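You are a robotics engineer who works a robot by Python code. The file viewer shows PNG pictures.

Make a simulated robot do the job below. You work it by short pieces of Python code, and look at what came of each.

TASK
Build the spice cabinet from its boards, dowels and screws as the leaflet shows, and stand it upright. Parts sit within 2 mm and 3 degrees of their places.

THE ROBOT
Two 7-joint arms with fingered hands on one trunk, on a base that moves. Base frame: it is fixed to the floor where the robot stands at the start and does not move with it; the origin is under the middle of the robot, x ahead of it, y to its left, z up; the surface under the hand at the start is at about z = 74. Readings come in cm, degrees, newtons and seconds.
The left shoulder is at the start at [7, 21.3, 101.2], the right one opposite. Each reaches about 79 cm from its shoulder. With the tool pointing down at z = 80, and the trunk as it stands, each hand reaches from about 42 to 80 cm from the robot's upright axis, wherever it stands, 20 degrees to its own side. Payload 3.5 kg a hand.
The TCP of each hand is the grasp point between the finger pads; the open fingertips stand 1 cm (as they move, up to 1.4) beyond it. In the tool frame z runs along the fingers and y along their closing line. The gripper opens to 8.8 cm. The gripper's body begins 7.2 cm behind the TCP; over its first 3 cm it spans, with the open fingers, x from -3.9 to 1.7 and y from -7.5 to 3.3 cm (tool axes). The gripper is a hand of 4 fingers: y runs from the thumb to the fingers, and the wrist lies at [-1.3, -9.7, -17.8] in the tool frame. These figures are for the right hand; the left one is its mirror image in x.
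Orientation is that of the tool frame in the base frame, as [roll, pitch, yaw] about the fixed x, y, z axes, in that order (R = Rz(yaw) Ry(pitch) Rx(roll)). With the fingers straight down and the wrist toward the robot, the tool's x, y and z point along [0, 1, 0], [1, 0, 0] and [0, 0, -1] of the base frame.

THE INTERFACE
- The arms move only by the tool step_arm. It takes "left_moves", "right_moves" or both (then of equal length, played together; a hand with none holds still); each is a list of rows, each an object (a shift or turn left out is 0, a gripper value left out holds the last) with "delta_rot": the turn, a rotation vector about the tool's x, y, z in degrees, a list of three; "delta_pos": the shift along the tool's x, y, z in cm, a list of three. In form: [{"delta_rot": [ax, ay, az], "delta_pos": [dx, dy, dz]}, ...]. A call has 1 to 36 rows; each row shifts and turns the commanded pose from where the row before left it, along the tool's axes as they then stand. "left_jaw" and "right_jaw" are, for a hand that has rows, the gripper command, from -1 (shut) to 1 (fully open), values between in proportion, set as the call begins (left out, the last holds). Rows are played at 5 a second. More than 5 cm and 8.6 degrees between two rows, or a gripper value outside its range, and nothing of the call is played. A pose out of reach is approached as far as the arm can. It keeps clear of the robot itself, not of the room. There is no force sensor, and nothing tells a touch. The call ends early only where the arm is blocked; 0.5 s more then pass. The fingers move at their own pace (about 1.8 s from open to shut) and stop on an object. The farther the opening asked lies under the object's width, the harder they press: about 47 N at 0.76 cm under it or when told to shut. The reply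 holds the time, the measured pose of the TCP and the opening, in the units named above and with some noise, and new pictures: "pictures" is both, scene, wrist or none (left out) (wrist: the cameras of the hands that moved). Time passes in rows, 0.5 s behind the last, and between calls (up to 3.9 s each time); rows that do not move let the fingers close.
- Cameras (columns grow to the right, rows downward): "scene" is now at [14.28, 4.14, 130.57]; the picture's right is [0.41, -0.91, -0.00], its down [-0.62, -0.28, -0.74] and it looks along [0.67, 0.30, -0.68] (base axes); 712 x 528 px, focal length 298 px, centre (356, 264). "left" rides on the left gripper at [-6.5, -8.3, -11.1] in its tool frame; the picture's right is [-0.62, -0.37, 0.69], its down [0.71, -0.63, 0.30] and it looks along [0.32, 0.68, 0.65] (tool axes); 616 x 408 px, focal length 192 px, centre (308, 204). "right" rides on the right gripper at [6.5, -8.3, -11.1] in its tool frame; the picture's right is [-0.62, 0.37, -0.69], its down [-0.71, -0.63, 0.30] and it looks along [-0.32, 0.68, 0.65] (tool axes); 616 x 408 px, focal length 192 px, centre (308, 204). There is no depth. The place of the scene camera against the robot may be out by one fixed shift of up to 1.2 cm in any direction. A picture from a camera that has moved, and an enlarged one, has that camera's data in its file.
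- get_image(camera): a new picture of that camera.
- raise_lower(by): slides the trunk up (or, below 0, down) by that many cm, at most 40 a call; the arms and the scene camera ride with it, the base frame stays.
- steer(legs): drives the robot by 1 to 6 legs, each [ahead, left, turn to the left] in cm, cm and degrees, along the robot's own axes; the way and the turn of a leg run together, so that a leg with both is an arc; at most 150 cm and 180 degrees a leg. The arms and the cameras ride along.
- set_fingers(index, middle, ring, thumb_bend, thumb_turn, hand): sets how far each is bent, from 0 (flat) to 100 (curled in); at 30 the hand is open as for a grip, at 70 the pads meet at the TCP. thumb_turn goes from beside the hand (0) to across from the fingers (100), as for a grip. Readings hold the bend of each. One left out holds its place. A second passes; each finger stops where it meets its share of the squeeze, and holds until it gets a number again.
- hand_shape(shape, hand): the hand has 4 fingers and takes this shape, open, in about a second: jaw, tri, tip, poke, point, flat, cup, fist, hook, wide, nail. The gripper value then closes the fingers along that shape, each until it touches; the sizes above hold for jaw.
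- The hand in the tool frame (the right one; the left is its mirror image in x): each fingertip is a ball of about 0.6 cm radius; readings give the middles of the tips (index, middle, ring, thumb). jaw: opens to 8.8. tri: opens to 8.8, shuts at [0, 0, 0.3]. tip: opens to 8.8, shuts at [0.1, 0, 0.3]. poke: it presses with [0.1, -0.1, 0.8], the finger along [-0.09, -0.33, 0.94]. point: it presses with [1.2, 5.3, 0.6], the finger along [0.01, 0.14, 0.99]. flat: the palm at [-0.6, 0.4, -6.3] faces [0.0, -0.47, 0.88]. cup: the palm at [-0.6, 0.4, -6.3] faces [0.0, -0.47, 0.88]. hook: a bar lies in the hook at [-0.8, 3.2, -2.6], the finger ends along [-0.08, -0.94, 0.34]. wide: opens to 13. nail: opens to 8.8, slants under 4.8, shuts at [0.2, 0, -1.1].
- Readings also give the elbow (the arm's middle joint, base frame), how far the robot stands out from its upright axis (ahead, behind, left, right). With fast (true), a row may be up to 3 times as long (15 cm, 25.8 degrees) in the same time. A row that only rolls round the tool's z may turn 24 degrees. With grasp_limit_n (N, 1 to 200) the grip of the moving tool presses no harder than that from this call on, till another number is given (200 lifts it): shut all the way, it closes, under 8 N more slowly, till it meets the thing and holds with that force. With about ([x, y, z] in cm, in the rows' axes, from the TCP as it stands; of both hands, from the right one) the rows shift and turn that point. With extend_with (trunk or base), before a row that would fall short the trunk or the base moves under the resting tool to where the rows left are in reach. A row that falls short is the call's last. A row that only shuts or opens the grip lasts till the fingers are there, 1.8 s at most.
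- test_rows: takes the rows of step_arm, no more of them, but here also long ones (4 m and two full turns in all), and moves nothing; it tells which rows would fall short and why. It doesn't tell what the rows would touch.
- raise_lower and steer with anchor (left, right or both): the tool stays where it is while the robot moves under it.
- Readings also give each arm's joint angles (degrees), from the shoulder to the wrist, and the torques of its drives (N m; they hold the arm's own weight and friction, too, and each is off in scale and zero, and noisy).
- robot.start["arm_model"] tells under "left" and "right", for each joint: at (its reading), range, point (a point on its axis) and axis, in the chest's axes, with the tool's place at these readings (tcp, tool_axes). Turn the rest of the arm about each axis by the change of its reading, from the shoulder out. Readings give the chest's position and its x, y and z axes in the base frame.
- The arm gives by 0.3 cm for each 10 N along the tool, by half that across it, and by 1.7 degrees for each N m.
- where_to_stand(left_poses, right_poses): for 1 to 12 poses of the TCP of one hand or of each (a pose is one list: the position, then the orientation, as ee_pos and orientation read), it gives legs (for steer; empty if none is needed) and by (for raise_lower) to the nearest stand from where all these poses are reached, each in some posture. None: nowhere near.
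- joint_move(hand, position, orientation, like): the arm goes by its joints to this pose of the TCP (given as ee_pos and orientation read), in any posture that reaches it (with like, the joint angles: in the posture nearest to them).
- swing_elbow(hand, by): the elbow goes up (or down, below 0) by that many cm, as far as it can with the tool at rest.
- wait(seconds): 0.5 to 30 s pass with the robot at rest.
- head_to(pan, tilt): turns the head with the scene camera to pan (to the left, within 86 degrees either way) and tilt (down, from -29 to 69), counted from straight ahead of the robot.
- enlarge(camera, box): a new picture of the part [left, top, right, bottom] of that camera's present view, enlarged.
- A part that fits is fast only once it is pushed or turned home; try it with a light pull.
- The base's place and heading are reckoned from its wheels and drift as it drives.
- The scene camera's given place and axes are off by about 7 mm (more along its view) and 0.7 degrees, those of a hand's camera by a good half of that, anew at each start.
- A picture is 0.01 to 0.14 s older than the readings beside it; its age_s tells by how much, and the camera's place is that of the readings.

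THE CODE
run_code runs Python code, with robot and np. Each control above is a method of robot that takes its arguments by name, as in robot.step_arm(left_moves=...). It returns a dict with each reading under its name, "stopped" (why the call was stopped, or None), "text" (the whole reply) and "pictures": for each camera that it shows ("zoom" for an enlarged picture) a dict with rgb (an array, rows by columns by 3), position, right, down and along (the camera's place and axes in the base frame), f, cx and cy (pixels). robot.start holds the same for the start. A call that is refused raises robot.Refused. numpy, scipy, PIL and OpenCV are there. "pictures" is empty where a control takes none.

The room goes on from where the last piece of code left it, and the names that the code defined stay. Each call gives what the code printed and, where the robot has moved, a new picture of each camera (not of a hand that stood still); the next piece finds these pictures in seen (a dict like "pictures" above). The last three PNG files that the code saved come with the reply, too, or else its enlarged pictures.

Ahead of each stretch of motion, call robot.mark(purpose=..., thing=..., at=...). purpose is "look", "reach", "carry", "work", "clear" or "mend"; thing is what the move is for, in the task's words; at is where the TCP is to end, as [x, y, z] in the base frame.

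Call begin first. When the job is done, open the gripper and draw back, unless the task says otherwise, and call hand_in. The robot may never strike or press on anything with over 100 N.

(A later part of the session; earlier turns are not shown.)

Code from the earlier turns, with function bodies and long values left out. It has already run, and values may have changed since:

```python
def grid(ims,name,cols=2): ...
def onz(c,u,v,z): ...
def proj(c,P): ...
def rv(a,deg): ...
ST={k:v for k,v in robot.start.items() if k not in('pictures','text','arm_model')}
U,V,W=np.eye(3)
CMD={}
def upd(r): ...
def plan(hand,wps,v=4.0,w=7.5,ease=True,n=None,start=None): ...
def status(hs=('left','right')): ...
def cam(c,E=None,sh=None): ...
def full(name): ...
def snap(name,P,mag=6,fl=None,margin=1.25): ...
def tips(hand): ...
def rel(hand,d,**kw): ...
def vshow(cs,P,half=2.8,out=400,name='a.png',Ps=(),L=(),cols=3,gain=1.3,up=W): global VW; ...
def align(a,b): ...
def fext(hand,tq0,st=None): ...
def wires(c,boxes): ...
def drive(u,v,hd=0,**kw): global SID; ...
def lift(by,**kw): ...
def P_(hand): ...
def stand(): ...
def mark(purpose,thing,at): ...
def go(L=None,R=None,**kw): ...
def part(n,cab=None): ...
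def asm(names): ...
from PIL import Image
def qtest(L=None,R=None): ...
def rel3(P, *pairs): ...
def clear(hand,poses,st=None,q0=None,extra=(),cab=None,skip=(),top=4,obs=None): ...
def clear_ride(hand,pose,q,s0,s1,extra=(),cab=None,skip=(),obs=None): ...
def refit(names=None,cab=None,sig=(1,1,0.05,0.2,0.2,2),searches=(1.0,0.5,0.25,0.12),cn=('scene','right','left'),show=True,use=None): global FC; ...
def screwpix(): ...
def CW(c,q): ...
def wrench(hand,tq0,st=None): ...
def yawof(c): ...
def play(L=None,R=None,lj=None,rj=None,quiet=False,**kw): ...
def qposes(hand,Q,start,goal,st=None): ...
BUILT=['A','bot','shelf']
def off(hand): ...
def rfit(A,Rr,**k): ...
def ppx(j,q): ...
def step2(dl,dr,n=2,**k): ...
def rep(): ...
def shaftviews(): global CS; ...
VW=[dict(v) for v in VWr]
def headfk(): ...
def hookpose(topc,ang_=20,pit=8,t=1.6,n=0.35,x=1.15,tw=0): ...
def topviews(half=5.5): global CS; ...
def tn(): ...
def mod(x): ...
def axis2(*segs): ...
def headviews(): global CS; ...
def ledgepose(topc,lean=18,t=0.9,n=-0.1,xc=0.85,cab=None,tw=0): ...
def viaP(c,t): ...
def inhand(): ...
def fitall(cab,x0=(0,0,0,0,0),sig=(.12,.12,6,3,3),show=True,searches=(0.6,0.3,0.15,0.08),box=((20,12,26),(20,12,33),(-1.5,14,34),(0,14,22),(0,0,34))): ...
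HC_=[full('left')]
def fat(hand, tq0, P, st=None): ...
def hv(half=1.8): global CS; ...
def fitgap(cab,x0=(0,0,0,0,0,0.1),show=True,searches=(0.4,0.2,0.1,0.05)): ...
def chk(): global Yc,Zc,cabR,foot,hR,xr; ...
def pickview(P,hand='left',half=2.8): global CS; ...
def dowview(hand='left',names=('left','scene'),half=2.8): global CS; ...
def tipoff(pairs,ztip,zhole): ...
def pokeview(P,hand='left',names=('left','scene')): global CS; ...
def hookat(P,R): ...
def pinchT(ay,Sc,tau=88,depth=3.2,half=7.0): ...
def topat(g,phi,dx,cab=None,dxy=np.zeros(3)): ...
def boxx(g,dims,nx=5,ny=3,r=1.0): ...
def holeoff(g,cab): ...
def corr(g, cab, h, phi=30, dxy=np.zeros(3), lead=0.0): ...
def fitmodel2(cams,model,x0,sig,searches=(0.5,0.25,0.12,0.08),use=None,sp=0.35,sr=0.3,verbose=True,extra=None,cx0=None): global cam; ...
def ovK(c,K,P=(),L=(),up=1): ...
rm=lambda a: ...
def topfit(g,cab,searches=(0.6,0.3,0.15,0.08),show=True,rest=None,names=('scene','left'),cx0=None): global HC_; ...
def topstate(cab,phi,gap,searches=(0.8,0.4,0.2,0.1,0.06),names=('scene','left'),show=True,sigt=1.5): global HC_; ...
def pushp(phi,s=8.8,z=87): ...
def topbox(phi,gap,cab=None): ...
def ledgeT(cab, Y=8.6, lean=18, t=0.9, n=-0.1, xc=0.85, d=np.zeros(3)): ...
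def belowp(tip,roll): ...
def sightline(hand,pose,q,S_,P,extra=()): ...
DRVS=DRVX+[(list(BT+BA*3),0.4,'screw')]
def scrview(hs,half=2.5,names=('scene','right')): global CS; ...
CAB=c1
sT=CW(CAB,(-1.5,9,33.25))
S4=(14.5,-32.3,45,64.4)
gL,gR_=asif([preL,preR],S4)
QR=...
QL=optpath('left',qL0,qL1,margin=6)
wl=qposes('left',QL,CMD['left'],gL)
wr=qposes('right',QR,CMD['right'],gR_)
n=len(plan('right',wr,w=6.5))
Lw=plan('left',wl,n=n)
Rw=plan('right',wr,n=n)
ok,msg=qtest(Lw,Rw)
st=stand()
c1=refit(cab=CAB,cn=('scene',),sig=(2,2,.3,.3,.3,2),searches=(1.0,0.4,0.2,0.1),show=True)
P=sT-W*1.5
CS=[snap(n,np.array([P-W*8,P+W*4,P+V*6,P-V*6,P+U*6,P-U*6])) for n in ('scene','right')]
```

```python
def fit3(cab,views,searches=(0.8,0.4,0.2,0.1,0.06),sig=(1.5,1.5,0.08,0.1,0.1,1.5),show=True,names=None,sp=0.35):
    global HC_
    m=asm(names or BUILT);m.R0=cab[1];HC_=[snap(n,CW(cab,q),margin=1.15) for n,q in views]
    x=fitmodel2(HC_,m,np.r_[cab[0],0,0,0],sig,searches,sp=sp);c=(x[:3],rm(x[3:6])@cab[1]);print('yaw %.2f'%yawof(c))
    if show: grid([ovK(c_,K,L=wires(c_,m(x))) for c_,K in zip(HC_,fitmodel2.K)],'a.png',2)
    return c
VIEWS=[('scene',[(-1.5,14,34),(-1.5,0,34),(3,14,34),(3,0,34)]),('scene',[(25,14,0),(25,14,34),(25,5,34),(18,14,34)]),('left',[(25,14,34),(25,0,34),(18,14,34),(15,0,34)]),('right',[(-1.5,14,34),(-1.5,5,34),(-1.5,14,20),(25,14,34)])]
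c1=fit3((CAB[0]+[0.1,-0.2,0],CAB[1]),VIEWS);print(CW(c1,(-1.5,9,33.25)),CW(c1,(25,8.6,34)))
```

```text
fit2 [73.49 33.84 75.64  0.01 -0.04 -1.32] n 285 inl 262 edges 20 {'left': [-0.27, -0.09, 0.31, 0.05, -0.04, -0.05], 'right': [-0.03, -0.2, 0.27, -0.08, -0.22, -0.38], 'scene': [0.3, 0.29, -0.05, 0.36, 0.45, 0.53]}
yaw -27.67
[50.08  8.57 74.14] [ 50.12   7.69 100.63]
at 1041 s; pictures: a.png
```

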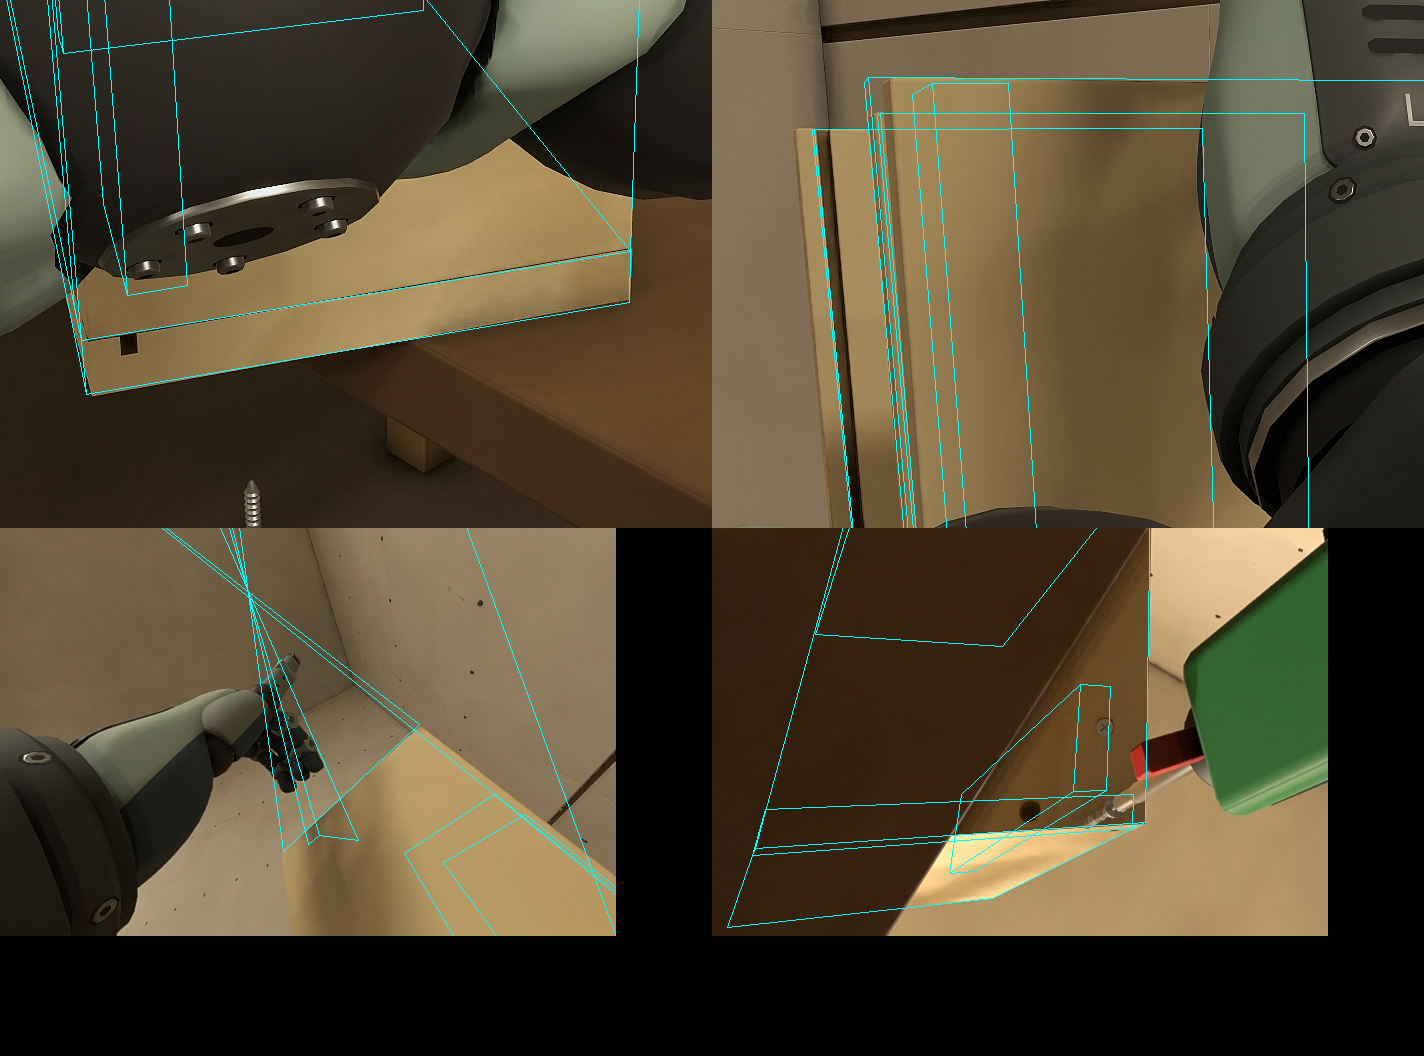

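```python
c1=fit3((CAB[0]+[0.1,-0.2,0],CAB[1]),VIEWS,names=['A','top'],sig=(1.5,1.5,0.08,0.1,0.1,0.7),searches=(0.5,0.3,0.15,0.08,0.05));print(CW(c1,(-1.5,9,33.25)),CW(c1,(25,8.6,34)))
k=cam(full('left'));print(onz(k,422,198,100.58),onz(k,282,324,100.58),CW(c1,[(25,0,34),(25,14,34)]))
```

```text
fit2 [73.4  33.88 75.67 -0.01 -0.05 -0.26] n 201 inl 188 edges 21 {'left': [0.28, -0.15, -0.0, 0.05, 0.08, -0.04], 'right': [-0.32, -0.2, -0.16, 0.11, 0.22, 0.35], 'scene': [0.03, 0.36, -0.03, 0.05, -0.03, -0.15]}
yaw -26.61
[50.45  8.18 74.18] [ 50.5    7.31 100.68]
[ 58.34   4.34 100.58] [ 45.22  10.79 100.58] [[ 58.19   3.46 100.67]
 [ 45.67   9.73 100.68]]
at 1041 s; pictures: a.png
```

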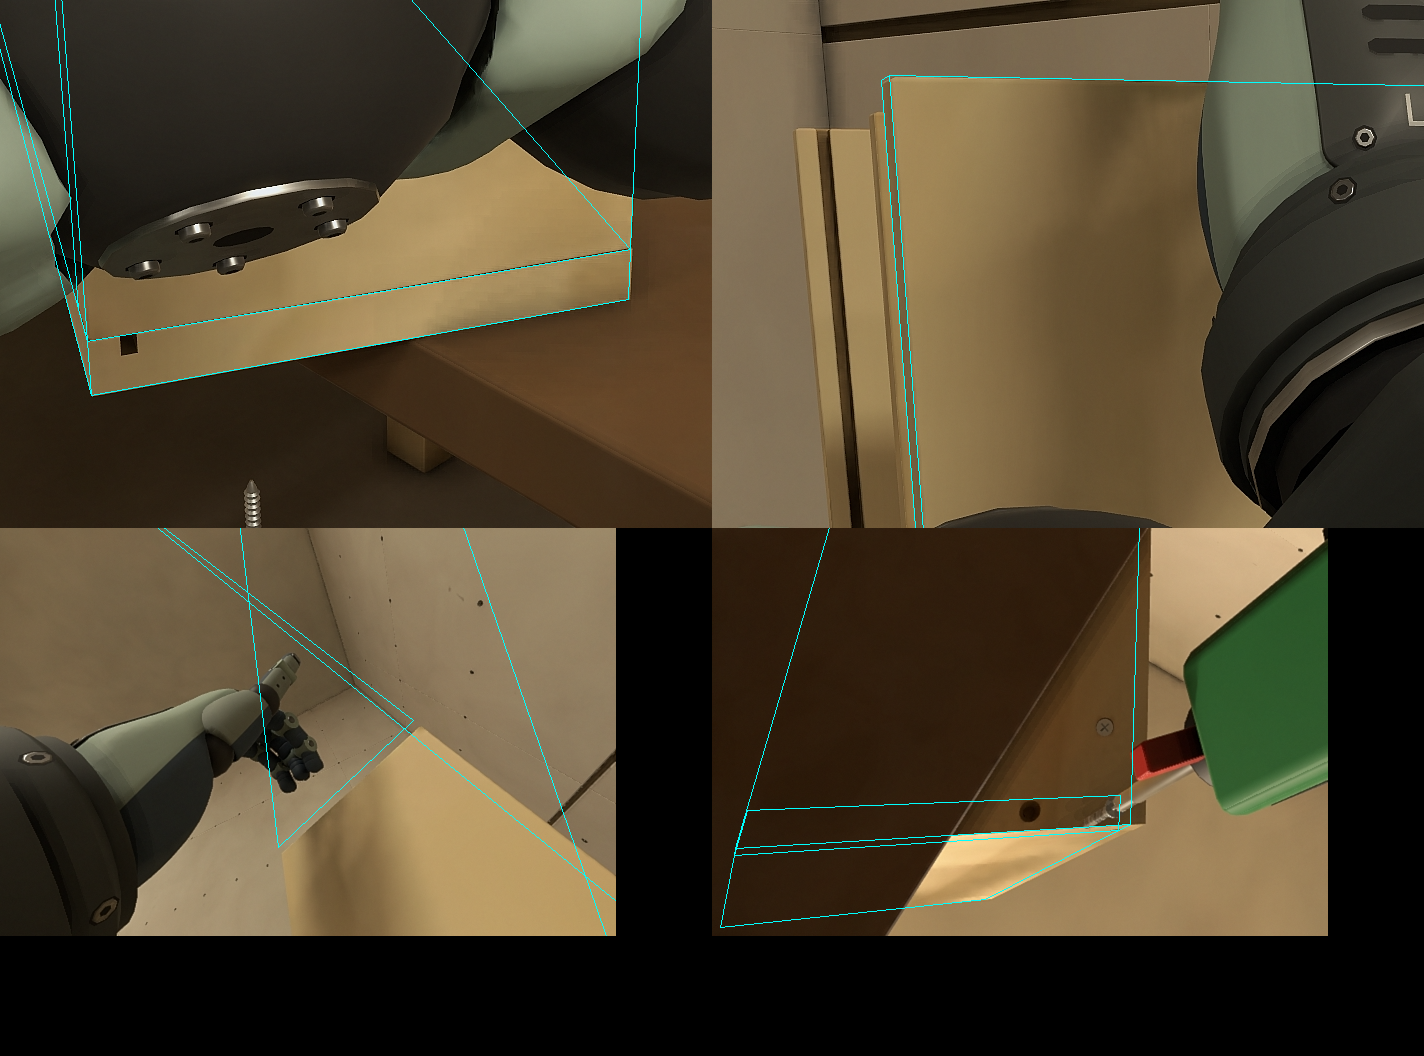

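```python
CAB=c1;Yc=CAB[1][:,1];Zc=CAB[1][:,2];sT=CW(CAB,(-1.5,9,33.25))
P=sT-W*1.5;CS=[snap(n,np.array([P-W*8,P+W*4,P+V*6,P-V*6,P+U*6,P-U*6])) for n in ('scene','right')];vshow(CS,P,half=7,out=700,Ps=[sT])
Kc_=dict(cam(VW[0]));print(ppx.__name__)
SHF={'scene':np.array([0.03,0.36,-0.03]),'right':np.zeros(3),'left':np.zeros(3)}
hpx=proj(dict(Kc_,position=Kc_['position']+SHF['scene']),sT)[0];print(hpx)
lg=ledgeT(CAB,Y=8.6,lean=22,d=np.array([-0.1,0.33,-0.2]));oL=off('left')
Lw=plan('left',[(lg[0]-oL+Zc*2.5+W*2.6,lg[1]),(lg[0]-oL+Zc*0.9+W*1.2,lg[1])],v=2)
print(qtest(Lw))
```

```text
ppx
[360.01 292.77]
(True, 'every row is in reach ')
at 1041 s; pictures: scene, a.png
```

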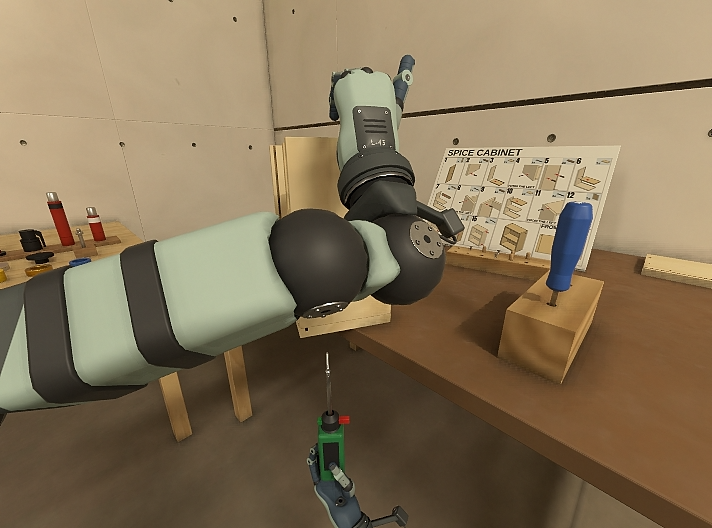

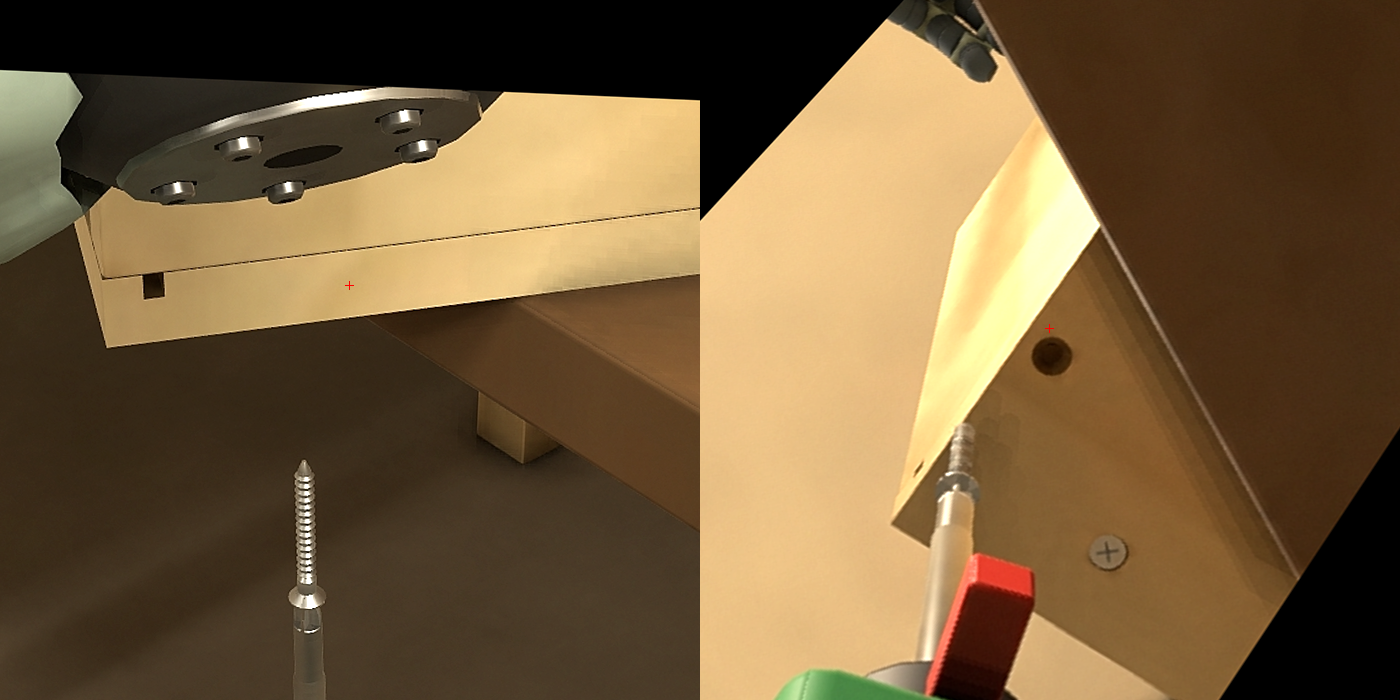

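```python
d=rel3(P,((304,459),(360,293)),((965,428),(1051,356)));a=axis2(((304,470),(310,690)),((965,432),(936,650)))
tipw=sT-d;p,R=CMD['right'];pm,Rm=P_('right');Q=align(a,W);piv=tipw+(p-pm)
gr=(piv+Q@(p-piv)+d-W*1.1,Q@R)
mark('reach','top board and its screw',lg[0])
go(L=Lw,R=plan('right',[gr],n=len(Lw)))
def uview(half=2.5,dz=1.2):
    global CS
    P=sT-W*dz;CS=[snap(n,np.array([P-W*(half+1),P+W*half,P+V*half,P-V*half,P+U*half,P-U*half])) for n in ('scene','right')];vshow(CS,P,half=half,out=600)
    K=dict(cam(VW[0]));print('hole px',proj(dict(K,position=K['position']+SHF['scene']),sT)[0])
def lview():
    q=[(25,13,34),(25,4,34),(29,8,34),(21,8,34)];cs=[snap(n,CW(CAB,q),margin=1.3) for n in ('left','scene')];grid([c['rgb'] for c in cs],'b.png',2)
lview();uview()
```

```text
rel [1.76 0.35 3.07] res [ 0.02 -0.01 -0.01  0.02]
axis [-0.01  0.01  1.  ]
left at [ 53.27  11.93 101.2 ] dev [ 0.81 -0.3  -0.2 ] rot [-0.   0.3  0.2] open 5.76 q [138, 12, 77, 80, 22, 81, -70]
right at [52.17  9.04 51.87] dev [ 0.24 -0.05 -0.33] rot [-0.2  0.3 -0.1] open 2.09 q [32, 4, 117, 67, -47, -37, 59]
hole px [324.63 193.8 ]
at 1043 s; pictures: scene, right, left, b.png, a.png
```

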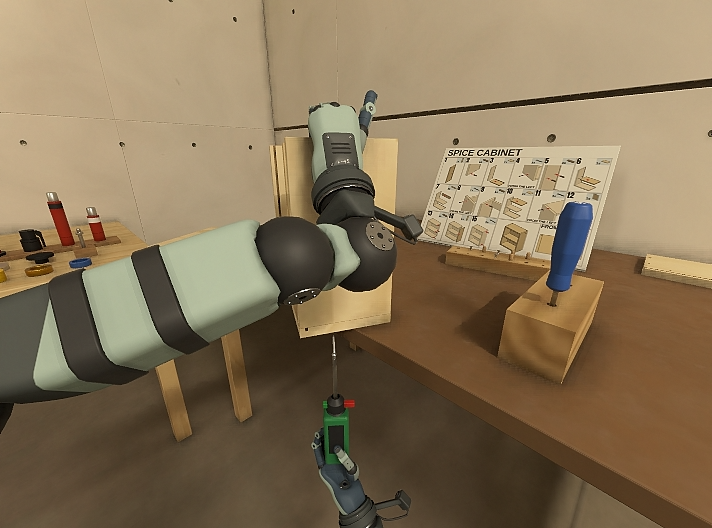

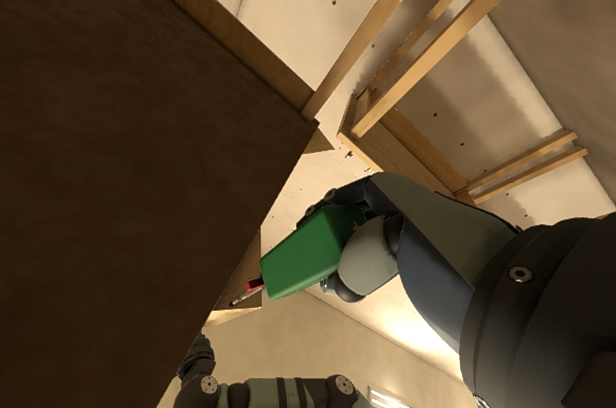

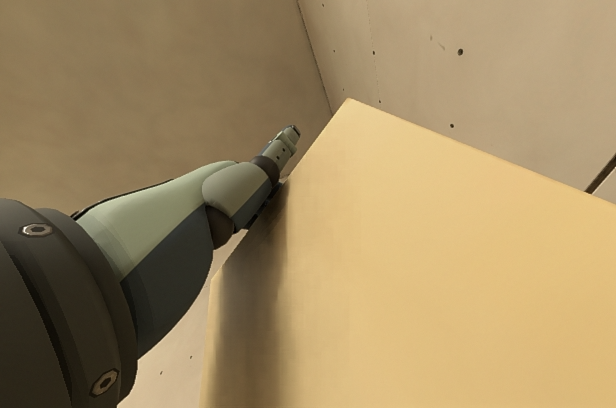

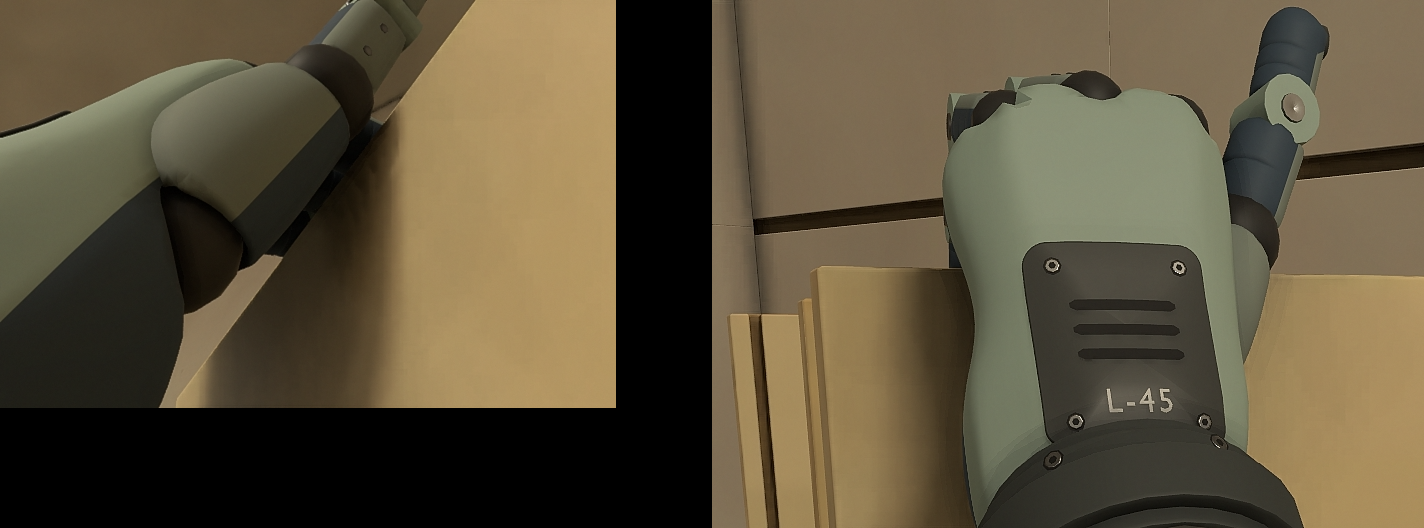

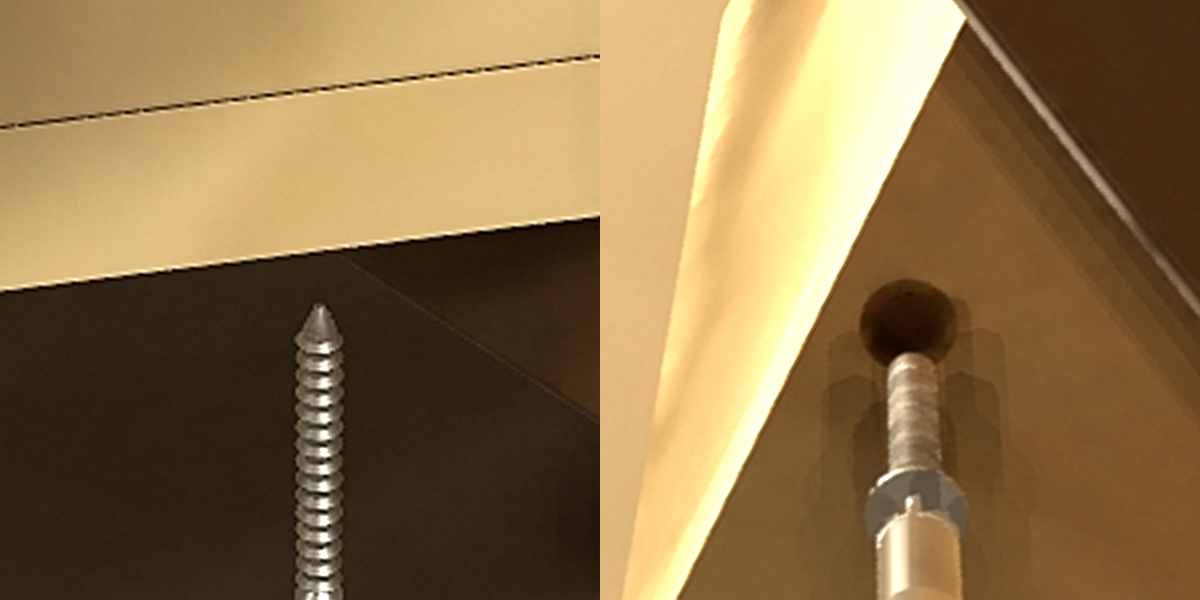

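```python
dR=rel3(sT,((320,303),(324.6,194)),((912,362),(909,323)))
mark('work','screw into the top board',CMD['right'][0]+W*4.4)
rel('left',-Zc*0.5-W*0.3,n=2,quiet=True);tqL=np.array(ST['left_joint torques']);ptop=CW(CAB,(25,8.6,33.25))
for i in range(6):
    rel('left',-W*0.35,n=1,quiet=True);F=fat('left',tqL,ptop)[0];print(P_('left')[0],F.round(1))
    if F[2]>7: break
tn();lview();uview()
```

```text
rel [-0.   -0.03  1.08] res [-0.02  0.01  0.01 -0.02]
[ 53.49  12.44 100.62] [-0.3 -1.5 -0.8]
[ 53.59  12.41 100.18] [ 0.4 -1.4  1.5]
[53.38 12.45 99.83] [-1.3 -1.2  1.3]
[53.4  12.49 99.52] [ 0.9 -1.8  3.6]
[53.45 12.33 99.31] [-0.9 -2.   5.3]
[53.48 12.32 99.22] [ 1.7 -1.3 12.2]
x,t,n [[-0.44, 1.59, 5.41], [0.87, 1.68, 5.23], [2.12, 1.41, 4.96], [-4.25, 4.49, -0.72]] [78.0, 78.0, 78.0, 74.0, 3.0]
hole px [324.6 193.7]
at 1048 s; pictures: scene, left, b.png, a.png
```

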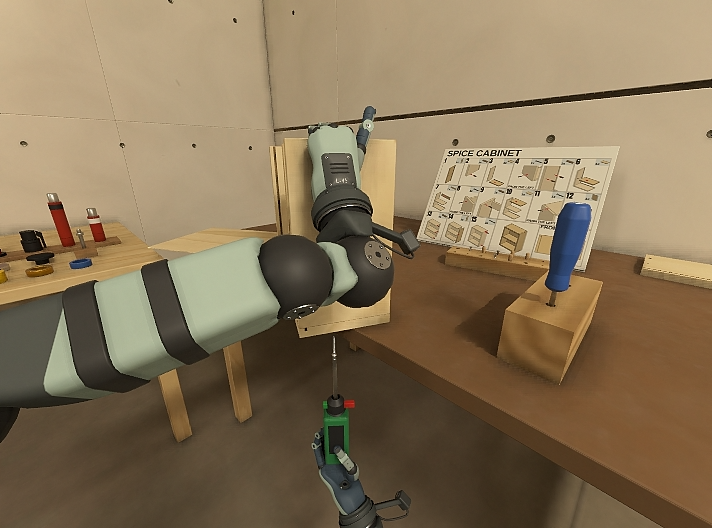

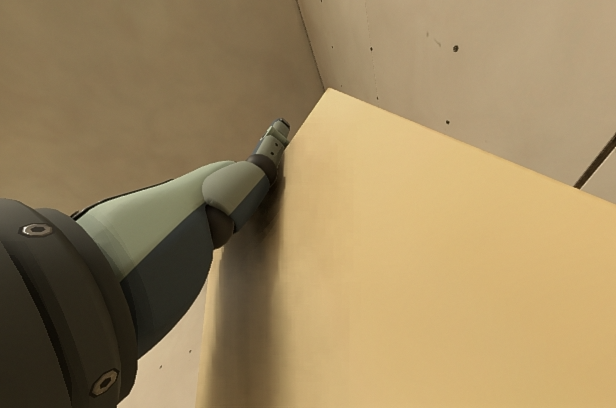

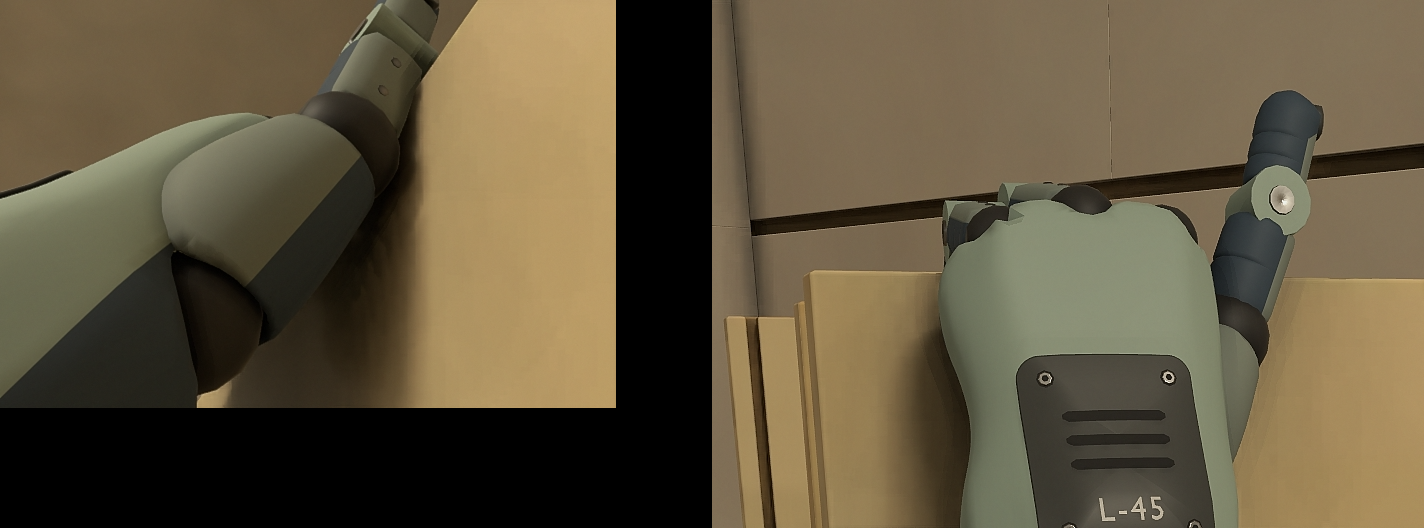

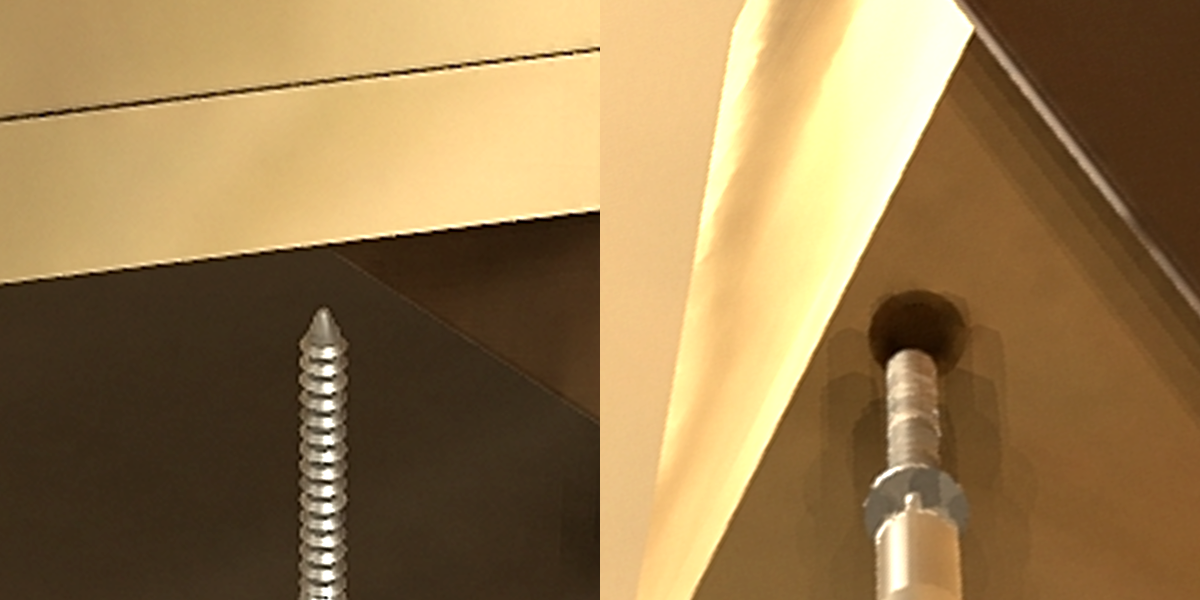

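```python
M=VW[1]['M'];dn=M[:,1]*[1,1,0];dn/=np.linalg.norm(dn);dd=M[:,0]*0.05+dn*0.1+dR*[1,1,0];print(dd)
p,R=CMD['right'];play(R=[(p+dd+W*0.4,R),(p+dd+W*0.9,R),(p+dd+W*1.4,R),(p+dd+W*1.9,R)],quiet=True);tqR=np.array(ST['right_joint torques'])
zR0=P_('right')[0][2];print(zR0);uview()
```

```text
[-0.02  0.08  0.  ]
53.749999999999986
hole px [324.6  193.66]
at 1049 s; pictures: scene, right, left, a.png
```

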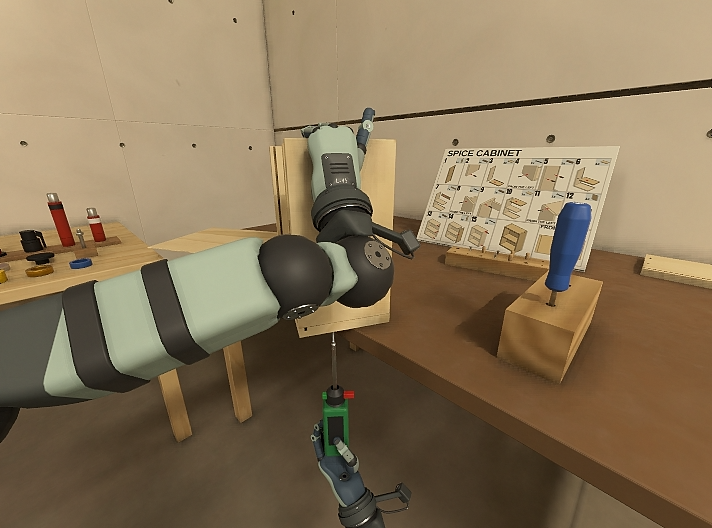

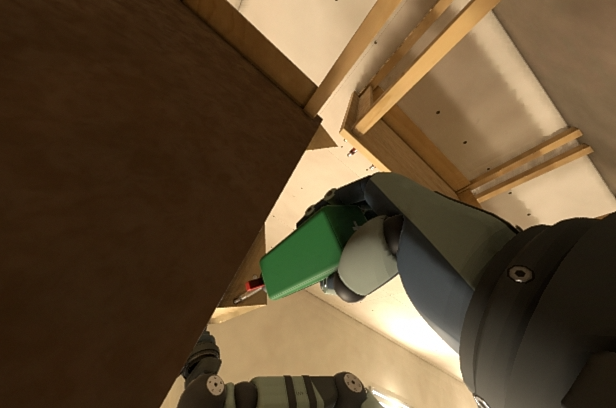

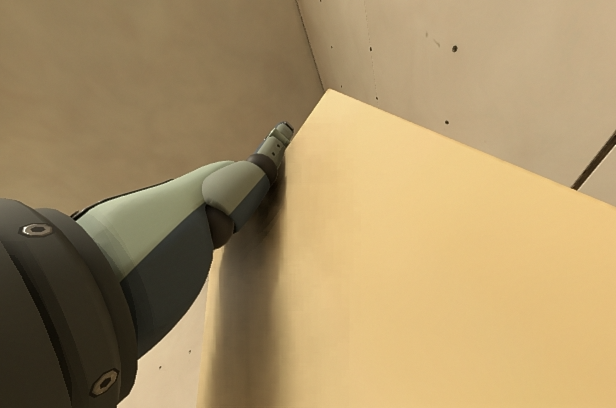

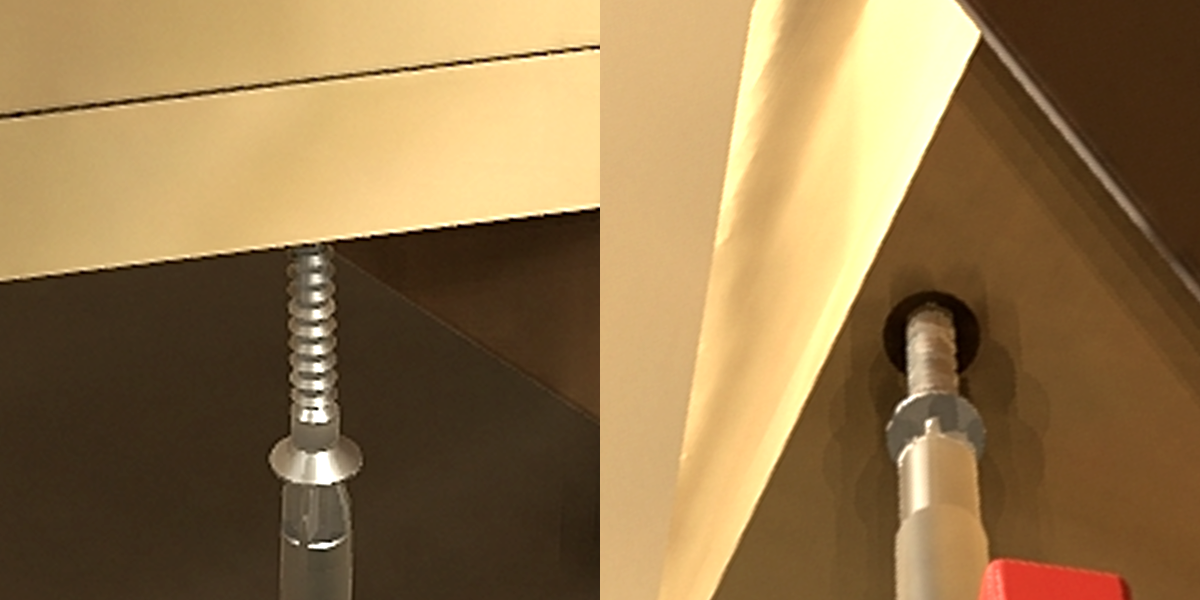

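```python
def rep2():
    FR,MR=wrench('right',tqR);FL=fat('left',tqL,ptop)[0]
    print('zR %.2f (+%.2f, cmd %.2f) zL %.2f'%(P_('right')[0][2],P_('right')[0][2]-zR0,CMD['right'][0][2],P_('left')[0][2]),'FR',fext('right',tqR).round(1),'MzR %.2f'%MR[2],'FL',FL.round(1),'t',ST['time_s'])
def st2(dl,dr,n=2,xl=np.zeros(3),xr=np.zeros(3),wait=0):
    L=plan('left',[CMD['left'][0]+W*dl+xl],n=n,ease=False);R=plan('right',[CMD['right'][0]+W*dr+xr],n=n,ease=False)
    play(L=L+L[-1:]*wait,R=R+R[-1:]*wait,quiet=True);rep2()
st2(-0.15,0.9,n=3);st2(-0.2,0.55);uview()
```

```text
zR 54.73 (+0.98, cmd 55.00) zL 99.18 FR [-0.5  0.2 -0.7] MzR -0.10 FL [ 1.5 -1.2 18.5] t 1050.5
zR 54.81 (+1.06, cmd 55.55) zL 99.21 FR [ -0.1   1.  -10.7] MzR -0.11 FL [ 1.7 -1.6 21.5] t 1051.4
hole px [324.6  193.72]
at 1052 s; pictures: scene, right, a.png
```

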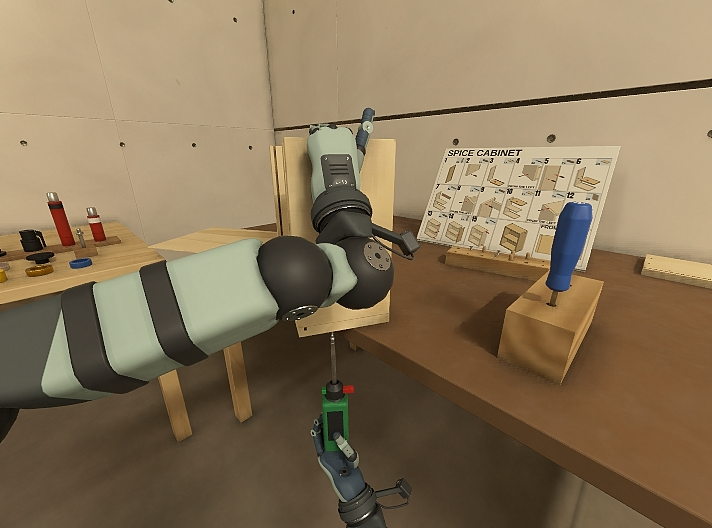

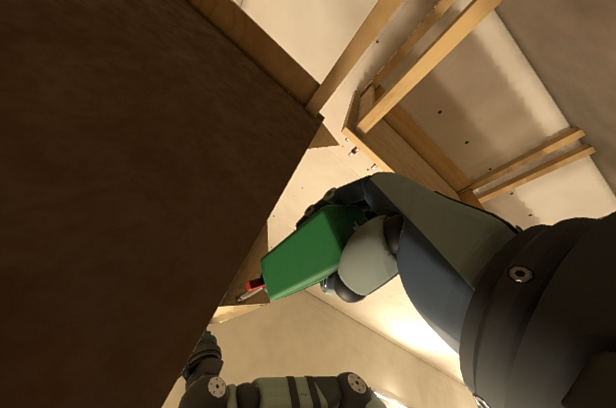

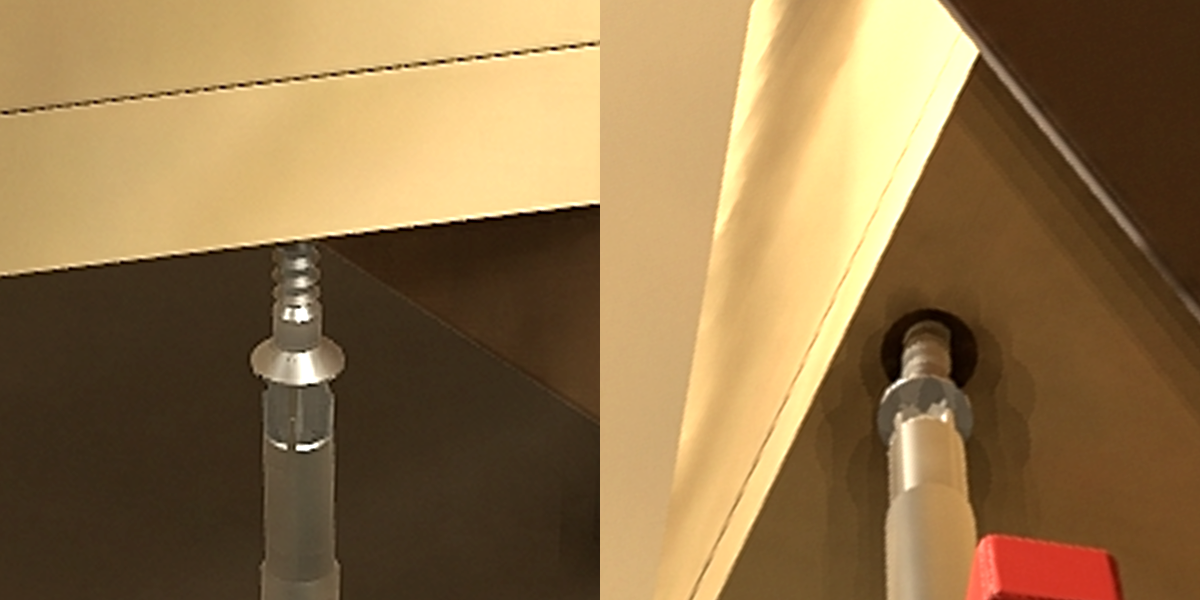

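```python
st2(-0.1,0.4,wait=3);st2(-0.15,0.5,wait=3);uview()
```

```text
zR 55.26 (+1.51, cmd 55.95) zL 99.09 FR [  0.1   0.2 -14. ] MzR -0.18 FL [ 0.8 -0.8 22.6] t 1057.4
zR 55.44 (+1.69, cmd 56.45) zL 99.01 FR [  0.3  -0.2 -19.3] MzR -0.35 FL [ 2.3 -1.2 26. ] t 1058.9
hole px [324.58 193.77]
at 1059 s; pictures: scene, right, left, a.png
```

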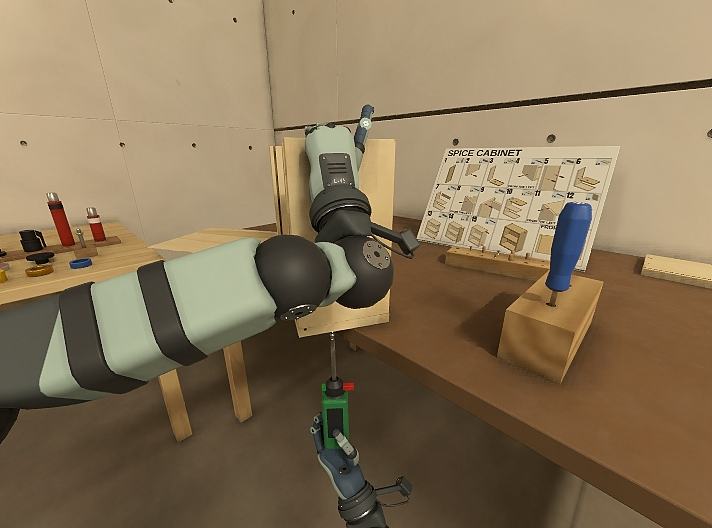

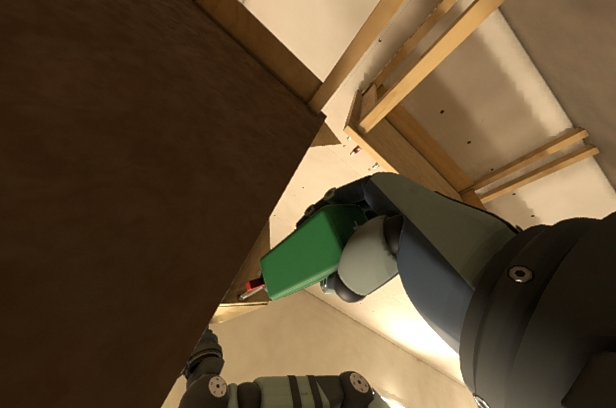

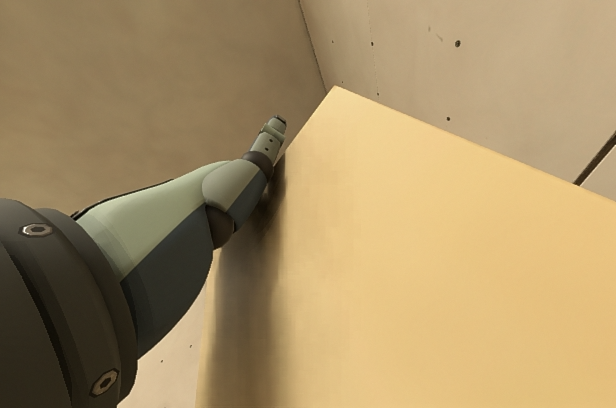

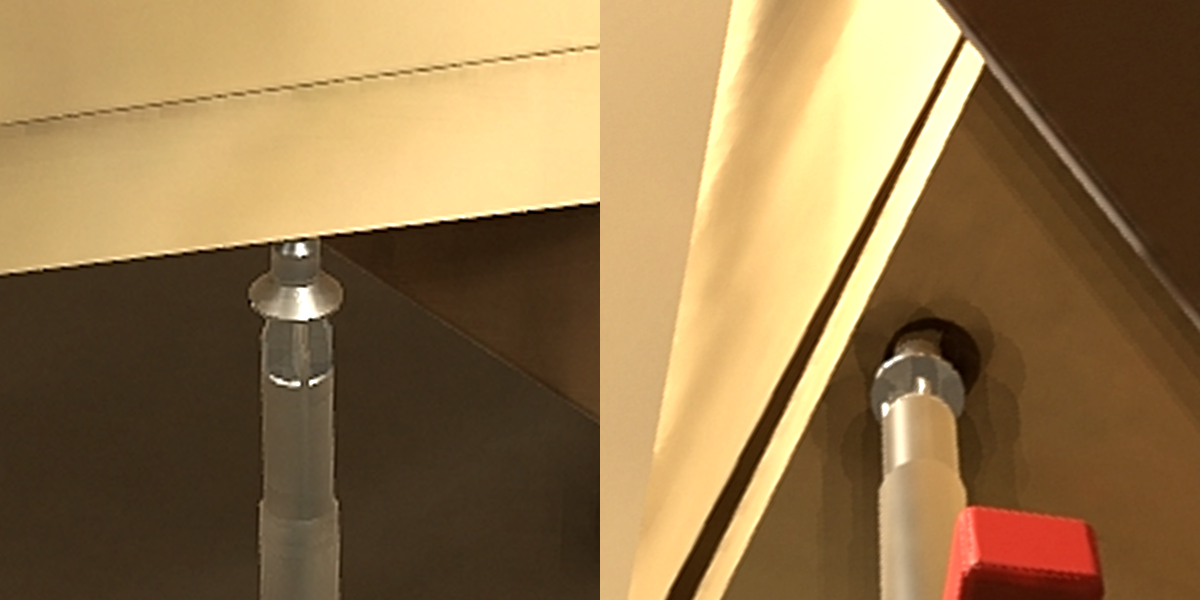

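```python
p,R=CMD['left'];Q=rv(W,-1.5);pl=ptop+Q@(p-ptop)-Zc*0.15-W*0.25
pr=CMD['right'][0]+W*0.55+VW[1]['M'][:,0]*0.05
L=plan('left',[(pl,Q@R)],n=2,ease=False);Rr_=plan('right',[pr],n=2,ease=False);play(L=L+L[-1:]*3,R=Rr_+Rr_[-1:]*3,quiet=True);rep2();uview()
```

```text
zR 56.08 (+2.33, cmd 57.00) zL 98.91 FR [  0.7  -0.7 -21.2] MzR -0.26 FL [ 1.  -1.3 30.4] t 1063.0
hole px [324.6  193.71]
at 1064 s; pictures: scene, right, left, a.png
```

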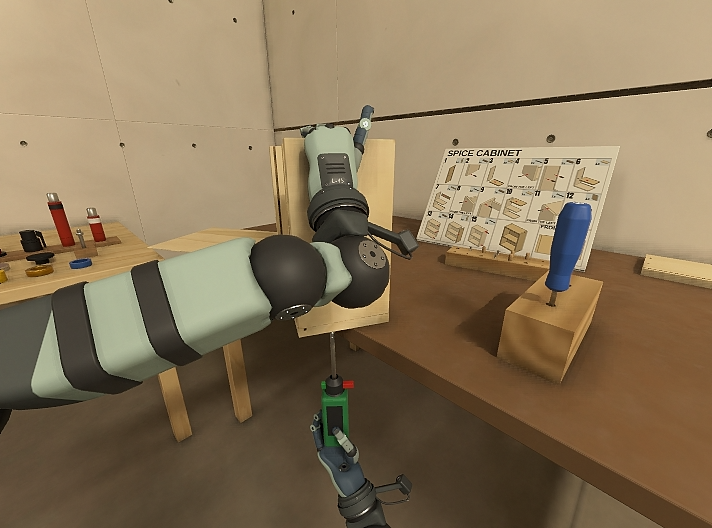

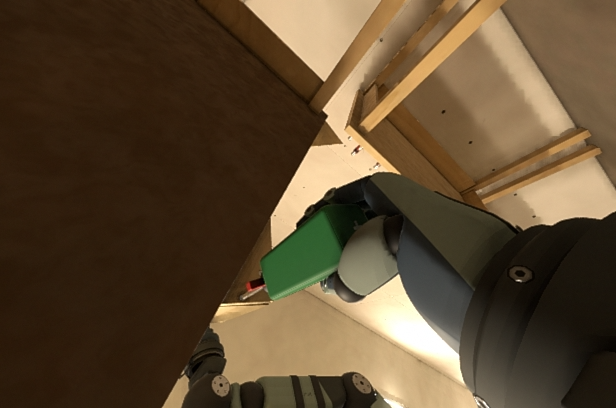

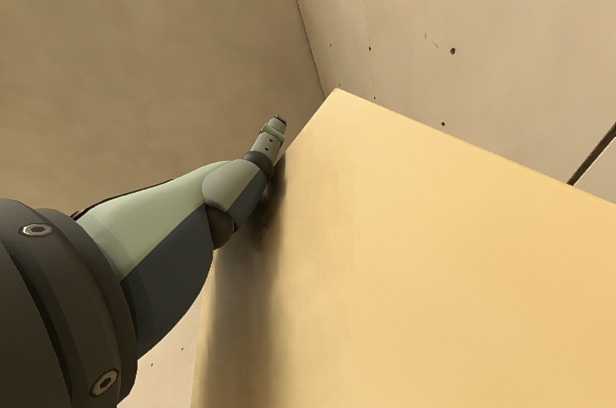

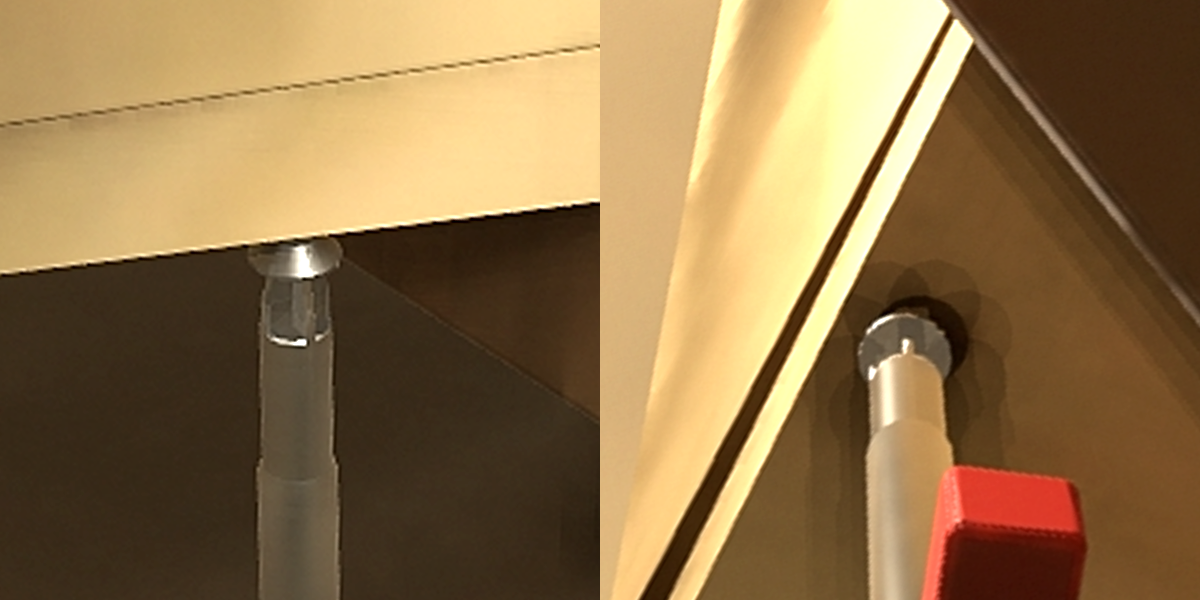

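```python
st2(-0.25,0.6,xr=-Zc*0.2,wait=3);uview()
```

```text
zR 56.28 (+2.53, cmd 57.60) zL 98.84 FR [  1.8  -1.2 -28.9] MzR -0.39 FL [ 0.6 -2.1 33.8] t 1065.4
hole px [324.6  193.76]
at 1065 s; pictures: scene, left, a.png
```

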